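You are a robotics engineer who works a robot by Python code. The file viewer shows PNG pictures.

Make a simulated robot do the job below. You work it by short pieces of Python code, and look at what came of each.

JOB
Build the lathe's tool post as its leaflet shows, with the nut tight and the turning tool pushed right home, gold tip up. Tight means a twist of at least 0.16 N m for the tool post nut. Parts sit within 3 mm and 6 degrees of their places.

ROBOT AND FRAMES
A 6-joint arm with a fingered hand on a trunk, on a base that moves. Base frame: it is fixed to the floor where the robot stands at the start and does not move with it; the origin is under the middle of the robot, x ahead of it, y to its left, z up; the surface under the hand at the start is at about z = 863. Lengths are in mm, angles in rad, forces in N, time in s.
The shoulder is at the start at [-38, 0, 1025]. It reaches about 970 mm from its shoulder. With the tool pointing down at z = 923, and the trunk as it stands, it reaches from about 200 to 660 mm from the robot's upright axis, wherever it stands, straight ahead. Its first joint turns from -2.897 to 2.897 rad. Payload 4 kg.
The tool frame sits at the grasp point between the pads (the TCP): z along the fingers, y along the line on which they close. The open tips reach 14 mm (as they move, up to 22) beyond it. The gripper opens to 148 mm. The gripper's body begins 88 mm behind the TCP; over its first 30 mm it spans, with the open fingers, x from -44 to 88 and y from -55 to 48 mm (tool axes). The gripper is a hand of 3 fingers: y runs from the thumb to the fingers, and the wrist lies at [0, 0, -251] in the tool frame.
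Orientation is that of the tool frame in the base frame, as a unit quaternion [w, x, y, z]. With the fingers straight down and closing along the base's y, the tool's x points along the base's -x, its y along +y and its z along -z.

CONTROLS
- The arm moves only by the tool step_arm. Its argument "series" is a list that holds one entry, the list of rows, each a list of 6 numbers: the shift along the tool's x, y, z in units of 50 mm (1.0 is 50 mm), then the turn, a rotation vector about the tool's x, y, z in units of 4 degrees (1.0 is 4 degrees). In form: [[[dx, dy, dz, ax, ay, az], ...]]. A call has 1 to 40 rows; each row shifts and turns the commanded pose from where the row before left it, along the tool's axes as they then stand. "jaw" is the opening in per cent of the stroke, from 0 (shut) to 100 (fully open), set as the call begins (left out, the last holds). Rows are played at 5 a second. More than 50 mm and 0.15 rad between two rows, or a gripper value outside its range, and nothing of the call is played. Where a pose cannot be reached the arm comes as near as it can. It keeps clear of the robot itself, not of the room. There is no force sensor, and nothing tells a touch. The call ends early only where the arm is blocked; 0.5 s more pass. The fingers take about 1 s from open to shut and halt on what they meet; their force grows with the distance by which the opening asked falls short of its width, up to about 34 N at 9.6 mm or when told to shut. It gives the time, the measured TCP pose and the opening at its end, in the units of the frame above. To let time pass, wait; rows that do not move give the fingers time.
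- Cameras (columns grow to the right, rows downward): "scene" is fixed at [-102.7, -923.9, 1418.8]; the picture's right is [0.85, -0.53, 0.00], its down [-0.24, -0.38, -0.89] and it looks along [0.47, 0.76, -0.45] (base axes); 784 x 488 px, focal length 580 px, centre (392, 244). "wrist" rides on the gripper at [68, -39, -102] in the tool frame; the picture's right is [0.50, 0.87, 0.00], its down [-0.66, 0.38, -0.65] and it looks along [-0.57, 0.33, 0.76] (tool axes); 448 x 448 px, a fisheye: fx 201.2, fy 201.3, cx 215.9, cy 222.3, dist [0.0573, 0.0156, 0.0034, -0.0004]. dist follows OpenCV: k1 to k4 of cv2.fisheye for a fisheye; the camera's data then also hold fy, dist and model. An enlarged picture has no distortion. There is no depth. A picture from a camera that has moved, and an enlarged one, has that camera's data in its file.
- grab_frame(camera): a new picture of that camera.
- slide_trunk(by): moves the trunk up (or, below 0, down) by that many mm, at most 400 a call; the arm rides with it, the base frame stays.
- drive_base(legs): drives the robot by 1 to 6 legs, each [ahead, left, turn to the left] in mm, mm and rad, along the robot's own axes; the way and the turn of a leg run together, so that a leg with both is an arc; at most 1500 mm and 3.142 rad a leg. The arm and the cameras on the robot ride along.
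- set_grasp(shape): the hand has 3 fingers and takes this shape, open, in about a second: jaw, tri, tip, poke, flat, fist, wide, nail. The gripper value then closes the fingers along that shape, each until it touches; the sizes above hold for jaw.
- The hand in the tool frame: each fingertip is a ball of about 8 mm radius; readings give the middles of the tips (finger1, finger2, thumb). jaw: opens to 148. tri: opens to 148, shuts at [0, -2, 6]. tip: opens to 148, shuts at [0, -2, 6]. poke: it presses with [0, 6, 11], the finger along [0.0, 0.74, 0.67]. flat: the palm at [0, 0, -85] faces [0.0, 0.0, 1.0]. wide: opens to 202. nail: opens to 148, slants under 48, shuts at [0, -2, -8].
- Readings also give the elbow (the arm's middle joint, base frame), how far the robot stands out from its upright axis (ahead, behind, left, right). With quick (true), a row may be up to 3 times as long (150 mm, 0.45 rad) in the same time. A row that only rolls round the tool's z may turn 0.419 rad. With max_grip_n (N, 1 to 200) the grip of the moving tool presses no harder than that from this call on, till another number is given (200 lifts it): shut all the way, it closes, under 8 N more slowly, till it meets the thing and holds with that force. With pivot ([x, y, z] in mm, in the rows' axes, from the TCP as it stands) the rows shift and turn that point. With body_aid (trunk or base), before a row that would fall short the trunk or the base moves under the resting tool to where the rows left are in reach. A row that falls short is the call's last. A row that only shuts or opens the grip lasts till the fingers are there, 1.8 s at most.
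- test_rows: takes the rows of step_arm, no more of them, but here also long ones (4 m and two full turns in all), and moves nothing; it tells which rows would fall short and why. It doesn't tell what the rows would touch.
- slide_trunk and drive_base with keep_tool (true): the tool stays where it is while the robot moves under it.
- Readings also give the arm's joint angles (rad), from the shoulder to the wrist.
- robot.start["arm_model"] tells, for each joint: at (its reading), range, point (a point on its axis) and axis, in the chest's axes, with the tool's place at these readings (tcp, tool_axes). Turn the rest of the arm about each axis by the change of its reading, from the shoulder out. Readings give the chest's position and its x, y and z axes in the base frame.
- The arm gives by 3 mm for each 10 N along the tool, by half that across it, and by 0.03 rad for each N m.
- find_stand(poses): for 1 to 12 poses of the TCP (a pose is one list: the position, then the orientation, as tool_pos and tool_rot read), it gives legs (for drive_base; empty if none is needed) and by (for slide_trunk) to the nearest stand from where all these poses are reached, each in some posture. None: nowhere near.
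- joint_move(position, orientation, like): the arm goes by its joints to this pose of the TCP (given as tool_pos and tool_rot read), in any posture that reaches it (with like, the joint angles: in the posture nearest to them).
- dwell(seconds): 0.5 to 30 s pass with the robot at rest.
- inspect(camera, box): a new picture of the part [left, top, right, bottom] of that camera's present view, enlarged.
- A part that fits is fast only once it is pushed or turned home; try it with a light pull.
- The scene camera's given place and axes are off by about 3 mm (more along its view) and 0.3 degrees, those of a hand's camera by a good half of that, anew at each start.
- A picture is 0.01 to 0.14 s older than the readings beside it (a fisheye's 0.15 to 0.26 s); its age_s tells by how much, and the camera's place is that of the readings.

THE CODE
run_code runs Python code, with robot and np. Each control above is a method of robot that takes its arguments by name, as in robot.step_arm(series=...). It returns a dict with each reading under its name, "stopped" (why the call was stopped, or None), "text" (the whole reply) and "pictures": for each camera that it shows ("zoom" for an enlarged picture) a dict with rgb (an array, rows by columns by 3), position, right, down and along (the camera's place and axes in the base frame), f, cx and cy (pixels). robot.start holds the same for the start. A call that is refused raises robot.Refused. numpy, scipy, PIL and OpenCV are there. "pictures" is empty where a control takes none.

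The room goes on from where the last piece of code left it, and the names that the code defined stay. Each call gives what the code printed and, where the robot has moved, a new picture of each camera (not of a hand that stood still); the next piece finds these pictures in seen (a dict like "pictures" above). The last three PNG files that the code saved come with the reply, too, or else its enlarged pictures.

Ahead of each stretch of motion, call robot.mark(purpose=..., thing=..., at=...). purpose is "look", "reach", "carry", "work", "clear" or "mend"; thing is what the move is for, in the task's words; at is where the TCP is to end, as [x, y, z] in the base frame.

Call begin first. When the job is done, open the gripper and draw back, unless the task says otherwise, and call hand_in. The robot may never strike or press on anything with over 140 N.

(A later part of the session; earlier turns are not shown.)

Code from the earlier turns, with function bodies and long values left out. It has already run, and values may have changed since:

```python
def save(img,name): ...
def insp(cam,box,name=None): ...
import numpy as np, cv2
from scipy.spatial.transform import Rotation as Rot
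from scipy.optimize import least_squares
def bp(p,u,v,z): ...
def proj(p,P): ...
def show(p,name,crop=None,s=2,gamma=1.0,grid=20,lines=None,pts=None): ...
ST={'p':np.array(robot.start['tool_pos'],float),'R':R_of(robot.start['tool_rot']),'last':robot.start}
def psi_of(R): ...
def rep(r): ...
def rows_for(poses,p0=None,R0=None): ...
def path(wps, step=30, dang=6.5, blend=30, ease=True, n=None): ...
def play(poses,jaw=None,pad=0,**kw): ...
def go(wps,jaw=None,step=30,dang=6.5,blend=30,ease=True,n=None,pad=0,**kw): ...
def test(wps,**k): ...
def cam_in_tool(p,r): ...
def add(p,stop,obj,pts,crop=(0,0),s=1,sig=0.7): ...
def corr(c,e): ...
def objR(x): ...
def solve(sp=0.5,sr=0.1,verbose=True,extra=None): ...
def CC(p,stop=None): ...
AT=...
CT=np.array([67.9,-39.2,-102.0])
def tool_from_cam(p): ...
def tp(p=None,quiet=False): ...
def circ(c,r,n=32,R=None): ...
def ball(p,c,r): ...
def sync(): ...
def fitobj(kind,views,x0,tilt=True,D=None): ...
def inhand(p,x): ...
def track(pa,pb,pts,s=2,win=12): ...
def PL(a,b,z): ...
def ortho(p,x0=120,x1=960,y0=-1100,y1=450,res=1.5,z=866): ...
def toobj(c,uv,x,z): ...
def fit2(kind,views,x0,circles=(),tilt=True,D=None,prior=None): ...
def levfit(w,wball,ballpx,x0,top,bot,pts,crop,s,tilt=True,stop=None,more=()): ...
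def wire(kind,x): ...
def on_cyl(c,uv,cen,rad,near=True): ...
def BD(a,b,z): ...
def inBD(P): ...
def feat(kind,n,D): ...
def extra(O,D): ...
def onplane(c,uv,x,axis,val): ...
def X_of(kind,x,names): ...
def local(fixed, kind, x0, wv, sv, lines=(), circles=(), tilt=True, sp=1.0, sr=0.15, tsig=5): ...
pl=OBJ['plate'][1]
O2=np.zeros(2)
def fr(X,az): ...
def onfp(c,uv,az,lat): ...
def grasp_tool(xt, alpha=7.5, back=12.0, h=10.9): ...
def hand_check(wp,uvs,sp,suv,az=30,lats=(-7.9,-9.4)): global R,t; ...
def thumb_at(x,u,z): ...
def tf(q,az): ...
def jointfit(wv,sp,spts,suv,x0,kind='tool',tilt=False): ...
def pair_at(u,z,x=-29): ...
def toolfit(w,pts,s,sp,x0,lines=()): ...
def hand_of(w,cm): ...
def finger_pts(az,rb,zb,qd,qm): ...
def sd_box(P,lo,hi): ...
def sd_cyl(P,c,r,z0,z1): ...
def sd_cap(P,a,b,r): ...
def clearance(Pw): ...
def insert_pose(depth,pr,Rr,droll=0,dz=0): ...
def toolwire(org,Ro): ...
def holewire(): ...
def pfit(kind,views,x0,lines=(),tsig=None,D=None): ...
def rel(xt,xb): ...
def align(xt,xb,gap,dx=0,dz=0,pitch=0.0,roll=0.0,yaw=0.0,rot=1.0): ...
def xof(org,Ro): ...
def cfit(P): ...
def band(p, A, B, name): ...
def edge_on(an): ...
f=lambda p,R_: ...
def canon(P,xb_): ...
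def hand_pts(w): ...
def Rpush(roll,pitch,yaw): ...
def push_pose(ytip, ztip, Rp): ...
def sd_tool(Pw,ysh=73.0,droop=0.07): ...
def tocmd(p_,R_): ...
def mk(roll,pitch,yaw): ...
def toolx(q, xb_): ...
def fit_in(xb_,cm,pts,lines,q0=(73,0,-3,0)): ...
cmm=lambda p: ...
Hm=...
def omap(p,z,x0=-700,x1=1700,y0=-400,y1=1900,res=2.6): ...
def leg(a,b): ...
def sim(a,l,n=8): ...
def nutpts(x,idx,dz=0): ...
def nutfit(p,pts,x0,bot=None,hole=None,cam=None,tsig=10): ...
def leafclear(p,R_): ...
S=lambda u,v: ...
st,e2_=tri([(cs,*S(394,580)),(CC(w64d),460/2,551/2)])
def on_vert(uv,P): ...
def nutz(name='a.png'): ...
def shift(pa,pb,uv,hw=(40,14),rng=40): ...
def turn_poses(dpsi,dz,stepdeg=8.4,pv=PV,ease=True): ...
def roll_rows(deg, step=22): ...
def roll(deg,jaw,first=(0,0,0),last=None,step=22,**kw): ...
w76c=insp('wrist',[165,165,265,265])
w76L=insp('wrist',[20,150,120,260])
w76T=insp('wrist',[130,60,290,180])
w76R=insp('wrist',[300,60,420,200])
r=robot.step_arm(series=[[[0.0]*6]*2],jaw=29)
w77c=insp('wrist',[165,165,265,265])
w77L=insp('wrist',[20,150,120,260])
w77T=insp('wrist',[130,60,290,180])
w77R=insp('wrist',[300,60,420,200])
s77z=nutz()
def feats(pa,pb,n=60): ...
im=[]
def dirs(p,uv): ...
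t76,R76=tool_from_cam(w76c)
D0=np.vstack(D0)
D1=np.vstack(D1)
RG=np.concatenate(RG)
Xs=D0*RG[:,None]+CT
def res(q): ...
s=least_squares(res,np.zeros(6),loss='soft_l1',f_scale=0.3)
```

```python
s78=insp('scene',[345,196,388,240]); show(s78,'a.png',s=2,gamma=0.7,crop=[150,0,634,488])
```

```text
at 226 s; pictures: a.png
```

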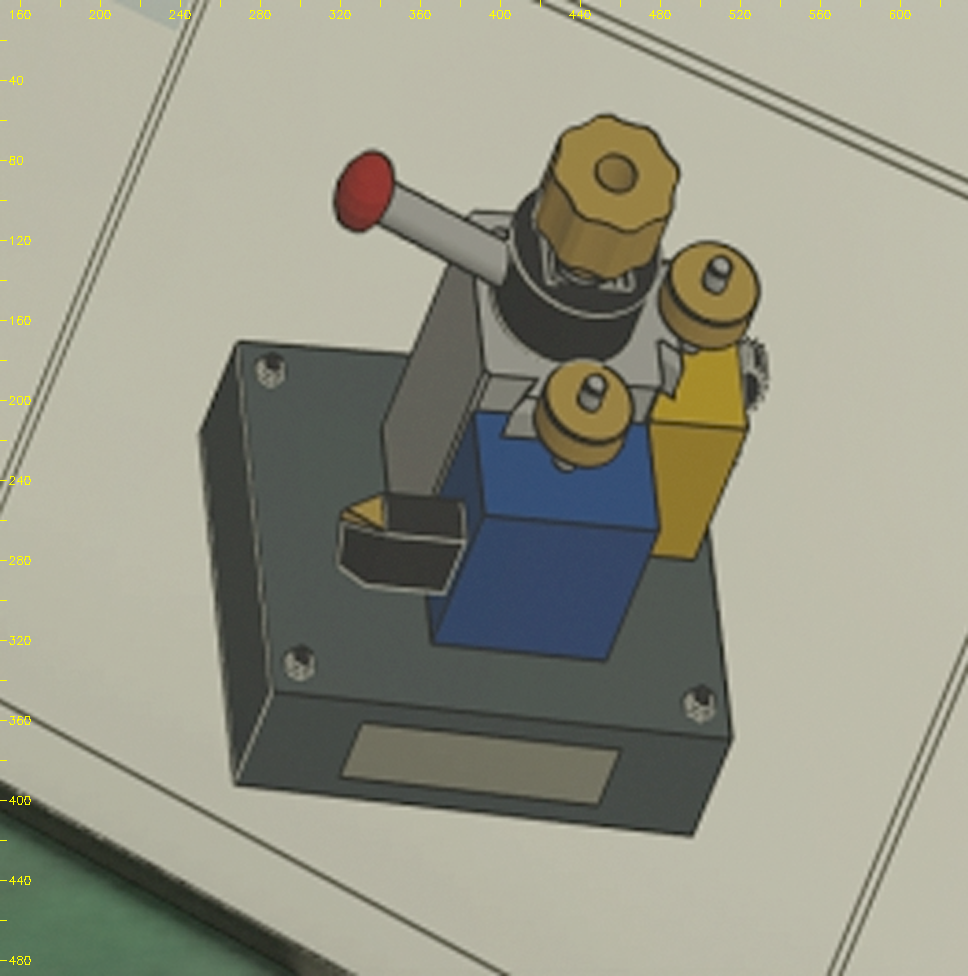

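```python
PT=[((43.08,53.9,888),(272,367)),((-43.08,53.9,888),(301,660)),((-43.08,-53.9,888),(701,701)),((-55.4,23.44,928.5),(485,516)),((-55.4,-23.44,928.5),(659,531)),((-55.4,23.44,898.8),(432,644)),((-55.4,-23.44,898.8),(607,660)),((-24.8,23.44,928.5),(476,411)),((-37.6,0,946.2),(595,384)),((0,-37.6,946.2),(721,267)),((0,64.3,956.5),(364,191)),((-23.44,-50.5,928.5),(748,428)),((-23.44,-50.5,898.8),(695,559))]
X=np.array([p for p,_ in PT])-[0,0,920]; U=np.array([u for _,u in PT],float)
A0=np.linalg.lstsq(np.c_[X,np.ones(len(X))],U,rcond=None)[0]
def pj(q,X): 
    u=np.c_[X,np.ones(len(X))]@q[:8].reshape(4,2); return u/(1+(u-500)@q[8:10]*1e-4)[:,None]
s=least_squares(lambda q:(pj(q,X)-U).ravel(),np.r_[A0.ravel(),0,0]); print(s.fun.round(1))
z=least_squares(lambda z:(pj(s.x,np.array([[0,0,z[0]]]))[0]-(616,173)),[40.]); print('leaflet nut top',z.x+920,z.fun)
cs=CC(s77z,'S'); print('built nut top',on_vert(S(388,329),st))
```

```text
[  0.1  -0.5  -1.8  -7.5  -1.6 -13.4  -0.1  -1.6  -0.2  -2.5   1.8   9.3   1.1   8.5  -1.7   1.5   0.1  -4.3  -0.9  -1.6   1.3   1.6  -0.4   1.1   2.3   9.4]
leaflet nut top [964.59] [-3.7  -1.36]
built nut top [313.35 168.34 965.27]
at 226 s; pictures: none, as the robot has not moved
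```

```python
PCn=cv2.perspectiveTransform(np.float32([[(480,97),(865,278),(677,723),(302,521)]]),Hm)[0]; print(PCn.round(1))
ha,hb=np.abs(PCn).mean(0)
PT2=PT+[((ha,hb,886.6),(240,342)),((-ha,hb,886.6),(274,691)),((-ha,-hb,886.6),(733,737)),((-ha,hb,864.4),(235,784)),((-ha,-hb,864.4),(692,835)),((ha,hb,864.4),(200,434))]
X=np.array([p for p,_ in PT2])-[0,0,920]; U=np.array([u for _,u in PT2],float)
def pj2(q,X): return (np.c_[X,np.ones(len(X))]@q[:8].reshape(4,2))/(1+X@q[8:11]*1e-4)[:,None]
s=least_squares(lambda q:(pj2(q,X)-U).ravel(),np.r_[A0.ravel(),0,0,0]); print(s.fun.reshape(-1,2).round(0).tolist())
z=least_squares(lambda z:(pj2(s.x,np.array([[0,0,z[0]]]))[0]-(616,173)),[40.]); print('leaflet nut top',z.x+920,z.fun,'px per mm',pj2(s.x,np.array([[0,0,1.]]))-pj2(s.x,np.array([[0,0,0.]])))
```

```text
[[ 51.9  61.7]
 [ 51.7 -61.9]
 [-51.1 -61.6]
 [-51.4  61.7]]
[[-0.0, -4.0], [-0.0, -9.0], [-1.0, -11.0], [0.0, -0.0], [0.0, -0.0], [2.0, 10.0], [1.0, 11.0], [-2.0, 2.0], [-0.0, -3.0], [-2.0, -4.0], [2.0, 3.0], [0.0, 1.0], [2.0, 10.0], [-1.0, -2.0], [-1.0, -7.0], [-2.0, -7.0], [-1.0, 3.0], [1.0, 2.0], [1.0, 6.0]]
leaflet nut top [964.53] [-5.14 -1.91] px per mm [[ 1.71 -4.6 ]]
at 226 s; pictures: none, as the robot has not moved
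```

```python
X2=X.copy(); X2[[0,1,2,13,14,15,16,17,18],0]-=6.46
s=least_squares(lambda q:(pj2(q,X2)-U).ravel(),np.r_[A0.ravel(),0,0,0]); print(s.fun.reshape(-1,2).round(0).tolist())
z=least_squares(lambda z:(pj2(s.x,np.array([[0,0,z[0]]]))[0]-(616,173)),[40.]); print('leaflet nut top',z.x+920,z.fun,'px per mm',pj2(s.x,np.array([[0,0,1.]]))-pj2(s.x,np.array([[0,0,0.]])))
```

```text
[[-0.0, -1.0], [0.0, -1.0], [-1.0, -2.0], [-0.0, -1.0], [1.0, 0.0], [1.0, -0.0], [0.0, 1.0], [-3.0, -1.0], [1.0, 0.0], [0.0, -0.0], [-0.0, 2.0], [1.0, 1.0], [1.0, 0.0], [-1.0, -1.0], [-1.0, -0.0], [-2.0, 1.0], [0.0, 2.0], [-0.0, 0.0], [1.0, 1.0]]
leaflet nut top [965.32] [-1.46 -0.59] px per mm [[ 1.74 -4.33]]
at 226 s; pictures: none, as the robot has not moved
```

```python
robot.mark(purpose='clear',thing='tool post nut',at=[305,230,1075])
r=go([((313.5,168,1015),ST['R']),((305,230,1075),ST['R'])],jaw=50,step=24,blend=30,max_grip_n=200)
s79=insp('scene',[235,175,335,255],'a.png')
w79=robot.grab_frame(camera='wrist')['pictures']['wrist']
u,v=proj(CC(w79),np.array([[305,175,930]]))[0]
w79c=insp('wrist',[int(u-65),int(v-65),int(u+65),int(v+65)]); show(w79c,'b.png',s=2,gamma=0.7)
s0=robot.start['pictures']['scene']; s1=robot.grab_frame(camera='scene')['pictures']['scene']
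save(np.vstack([s0['rgb'],s1['rgb']]),'c.png')
```

```text
t 227.7 pos [303.3, 230.9, 1074.3] psi 3.67 lean [ 0.23 -0.11] w 73.4 stop None | cmd [ 305.  230. 1075.] 4.00
  tips [[39.0, 21.6, 6.0], [-38.0, 21.3, 6.0], [-0.1, -44.6, 5.6]] J [0.499, 0.084, 0.0, 1.58, 0.096, 1.312, 2.709]
at 228 s; pictures: scene, wrist, a.png, b.png, c.png
```

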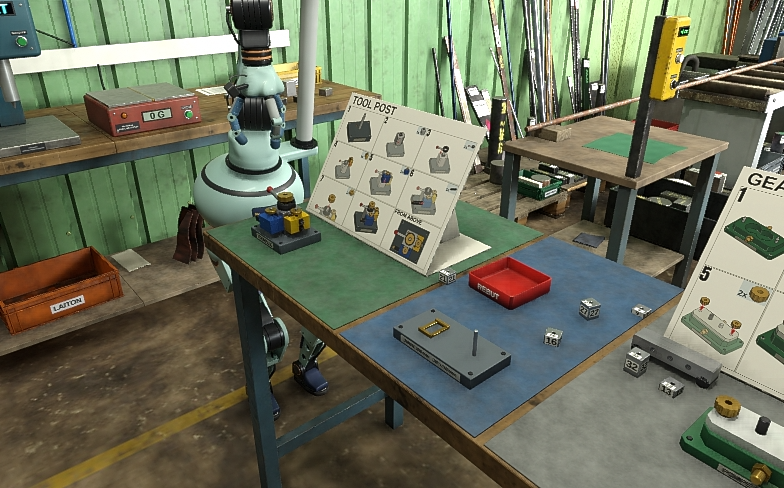

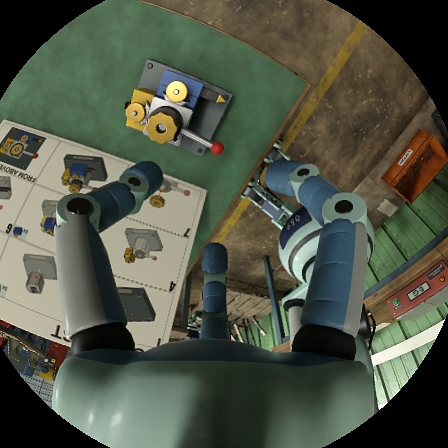

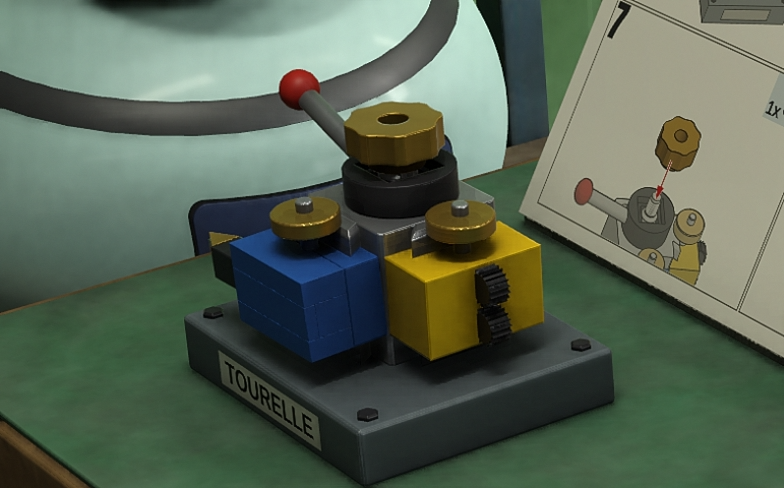

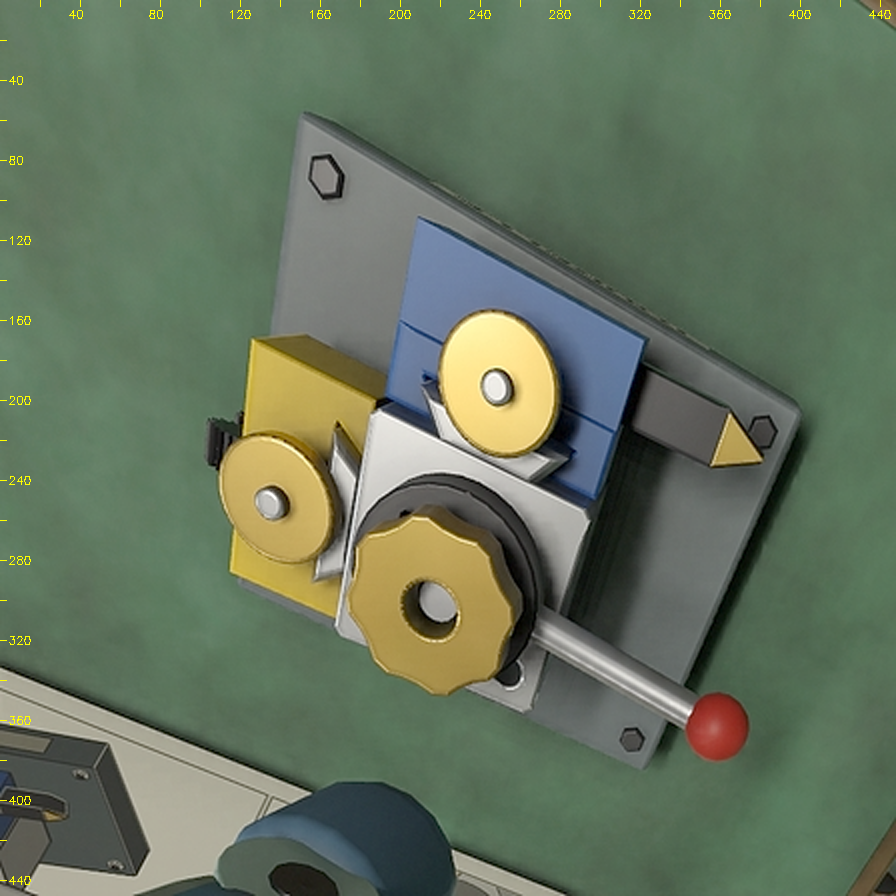

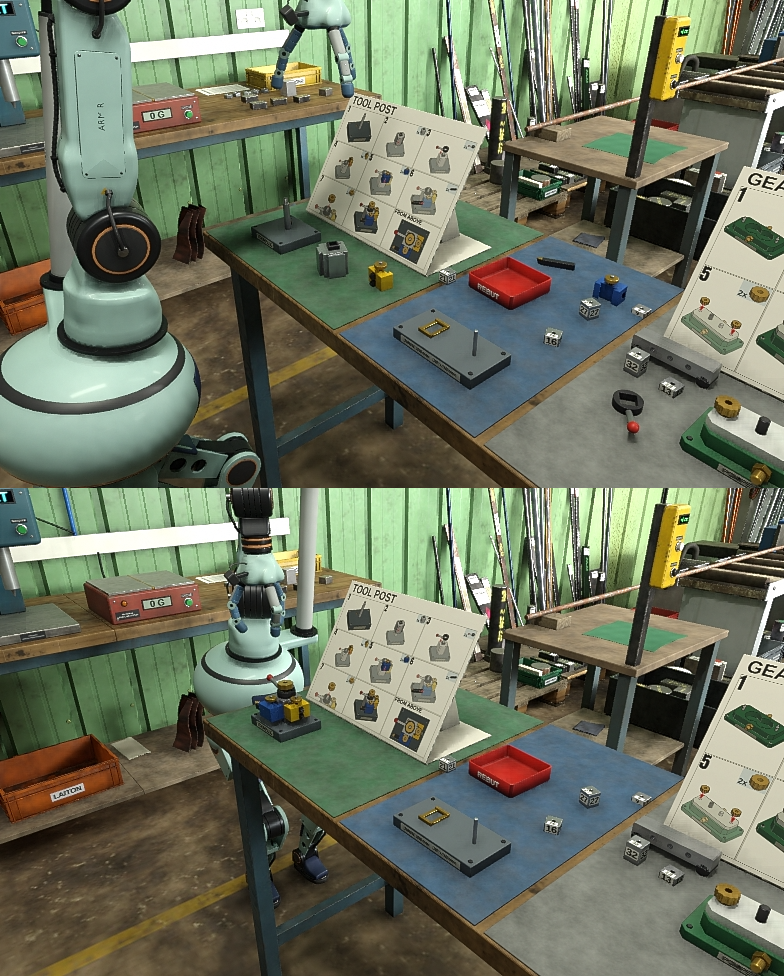

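```python
_,cmf=local([(w79c,'plate',pl,{'b--':(326,176),'b-+':(762,431),'b++':(631,740)},O2,2)],None,None,[],[],sp=1.5,sr=0.3)
c=cmf(w79c); Rp_=Rot.from_euler('z',pl[3],degrees=True)
def P(uv,z): return Rp_.inv().apply(bp(c,uv[0]/2,uv[1]/2,z)-[312.9,167,0])[:2].round(1)
for n,uv,z in [('nut',(430,609),965.3),('ball',(717,727),956.5),('blue screw',(497,387),946.2),('yellow screw',(269,504),946.2),('blue ot-',(418,217),928.2),('blue ot+',(648,339),928.2),('tool shoulder',(730,408),918.5),('tool tip',(764,462),920),('yellow o-',(251,340),928.5),('yellow o+',(230,574),928.5)]: print(n,P(uv,z))
```

```text
cam corr [-0.89 -1.27  1.11  0.11 -0.07 -0.11] obj [] sd [] rms 0.45 max 0.8
nut [0.3 0.2]
ball [-0.5 65.1]
blue screw [-38.2  -0.8]
yellow screw [  1.4 -38.2]
blue ot- [-54.5 -24.9]
blue ot+ [-56.6  22.4]
tool shoulder [-52.7  43.2]
tool tip [-47.2  54.5]
yellow o- [-21.4 -51.3]
yellow o+ [ 25.7 -49.6]
at 228 s; pictures: none, as the robot has not moved
```

Request:
hand_in()

```text
Handed in.
```

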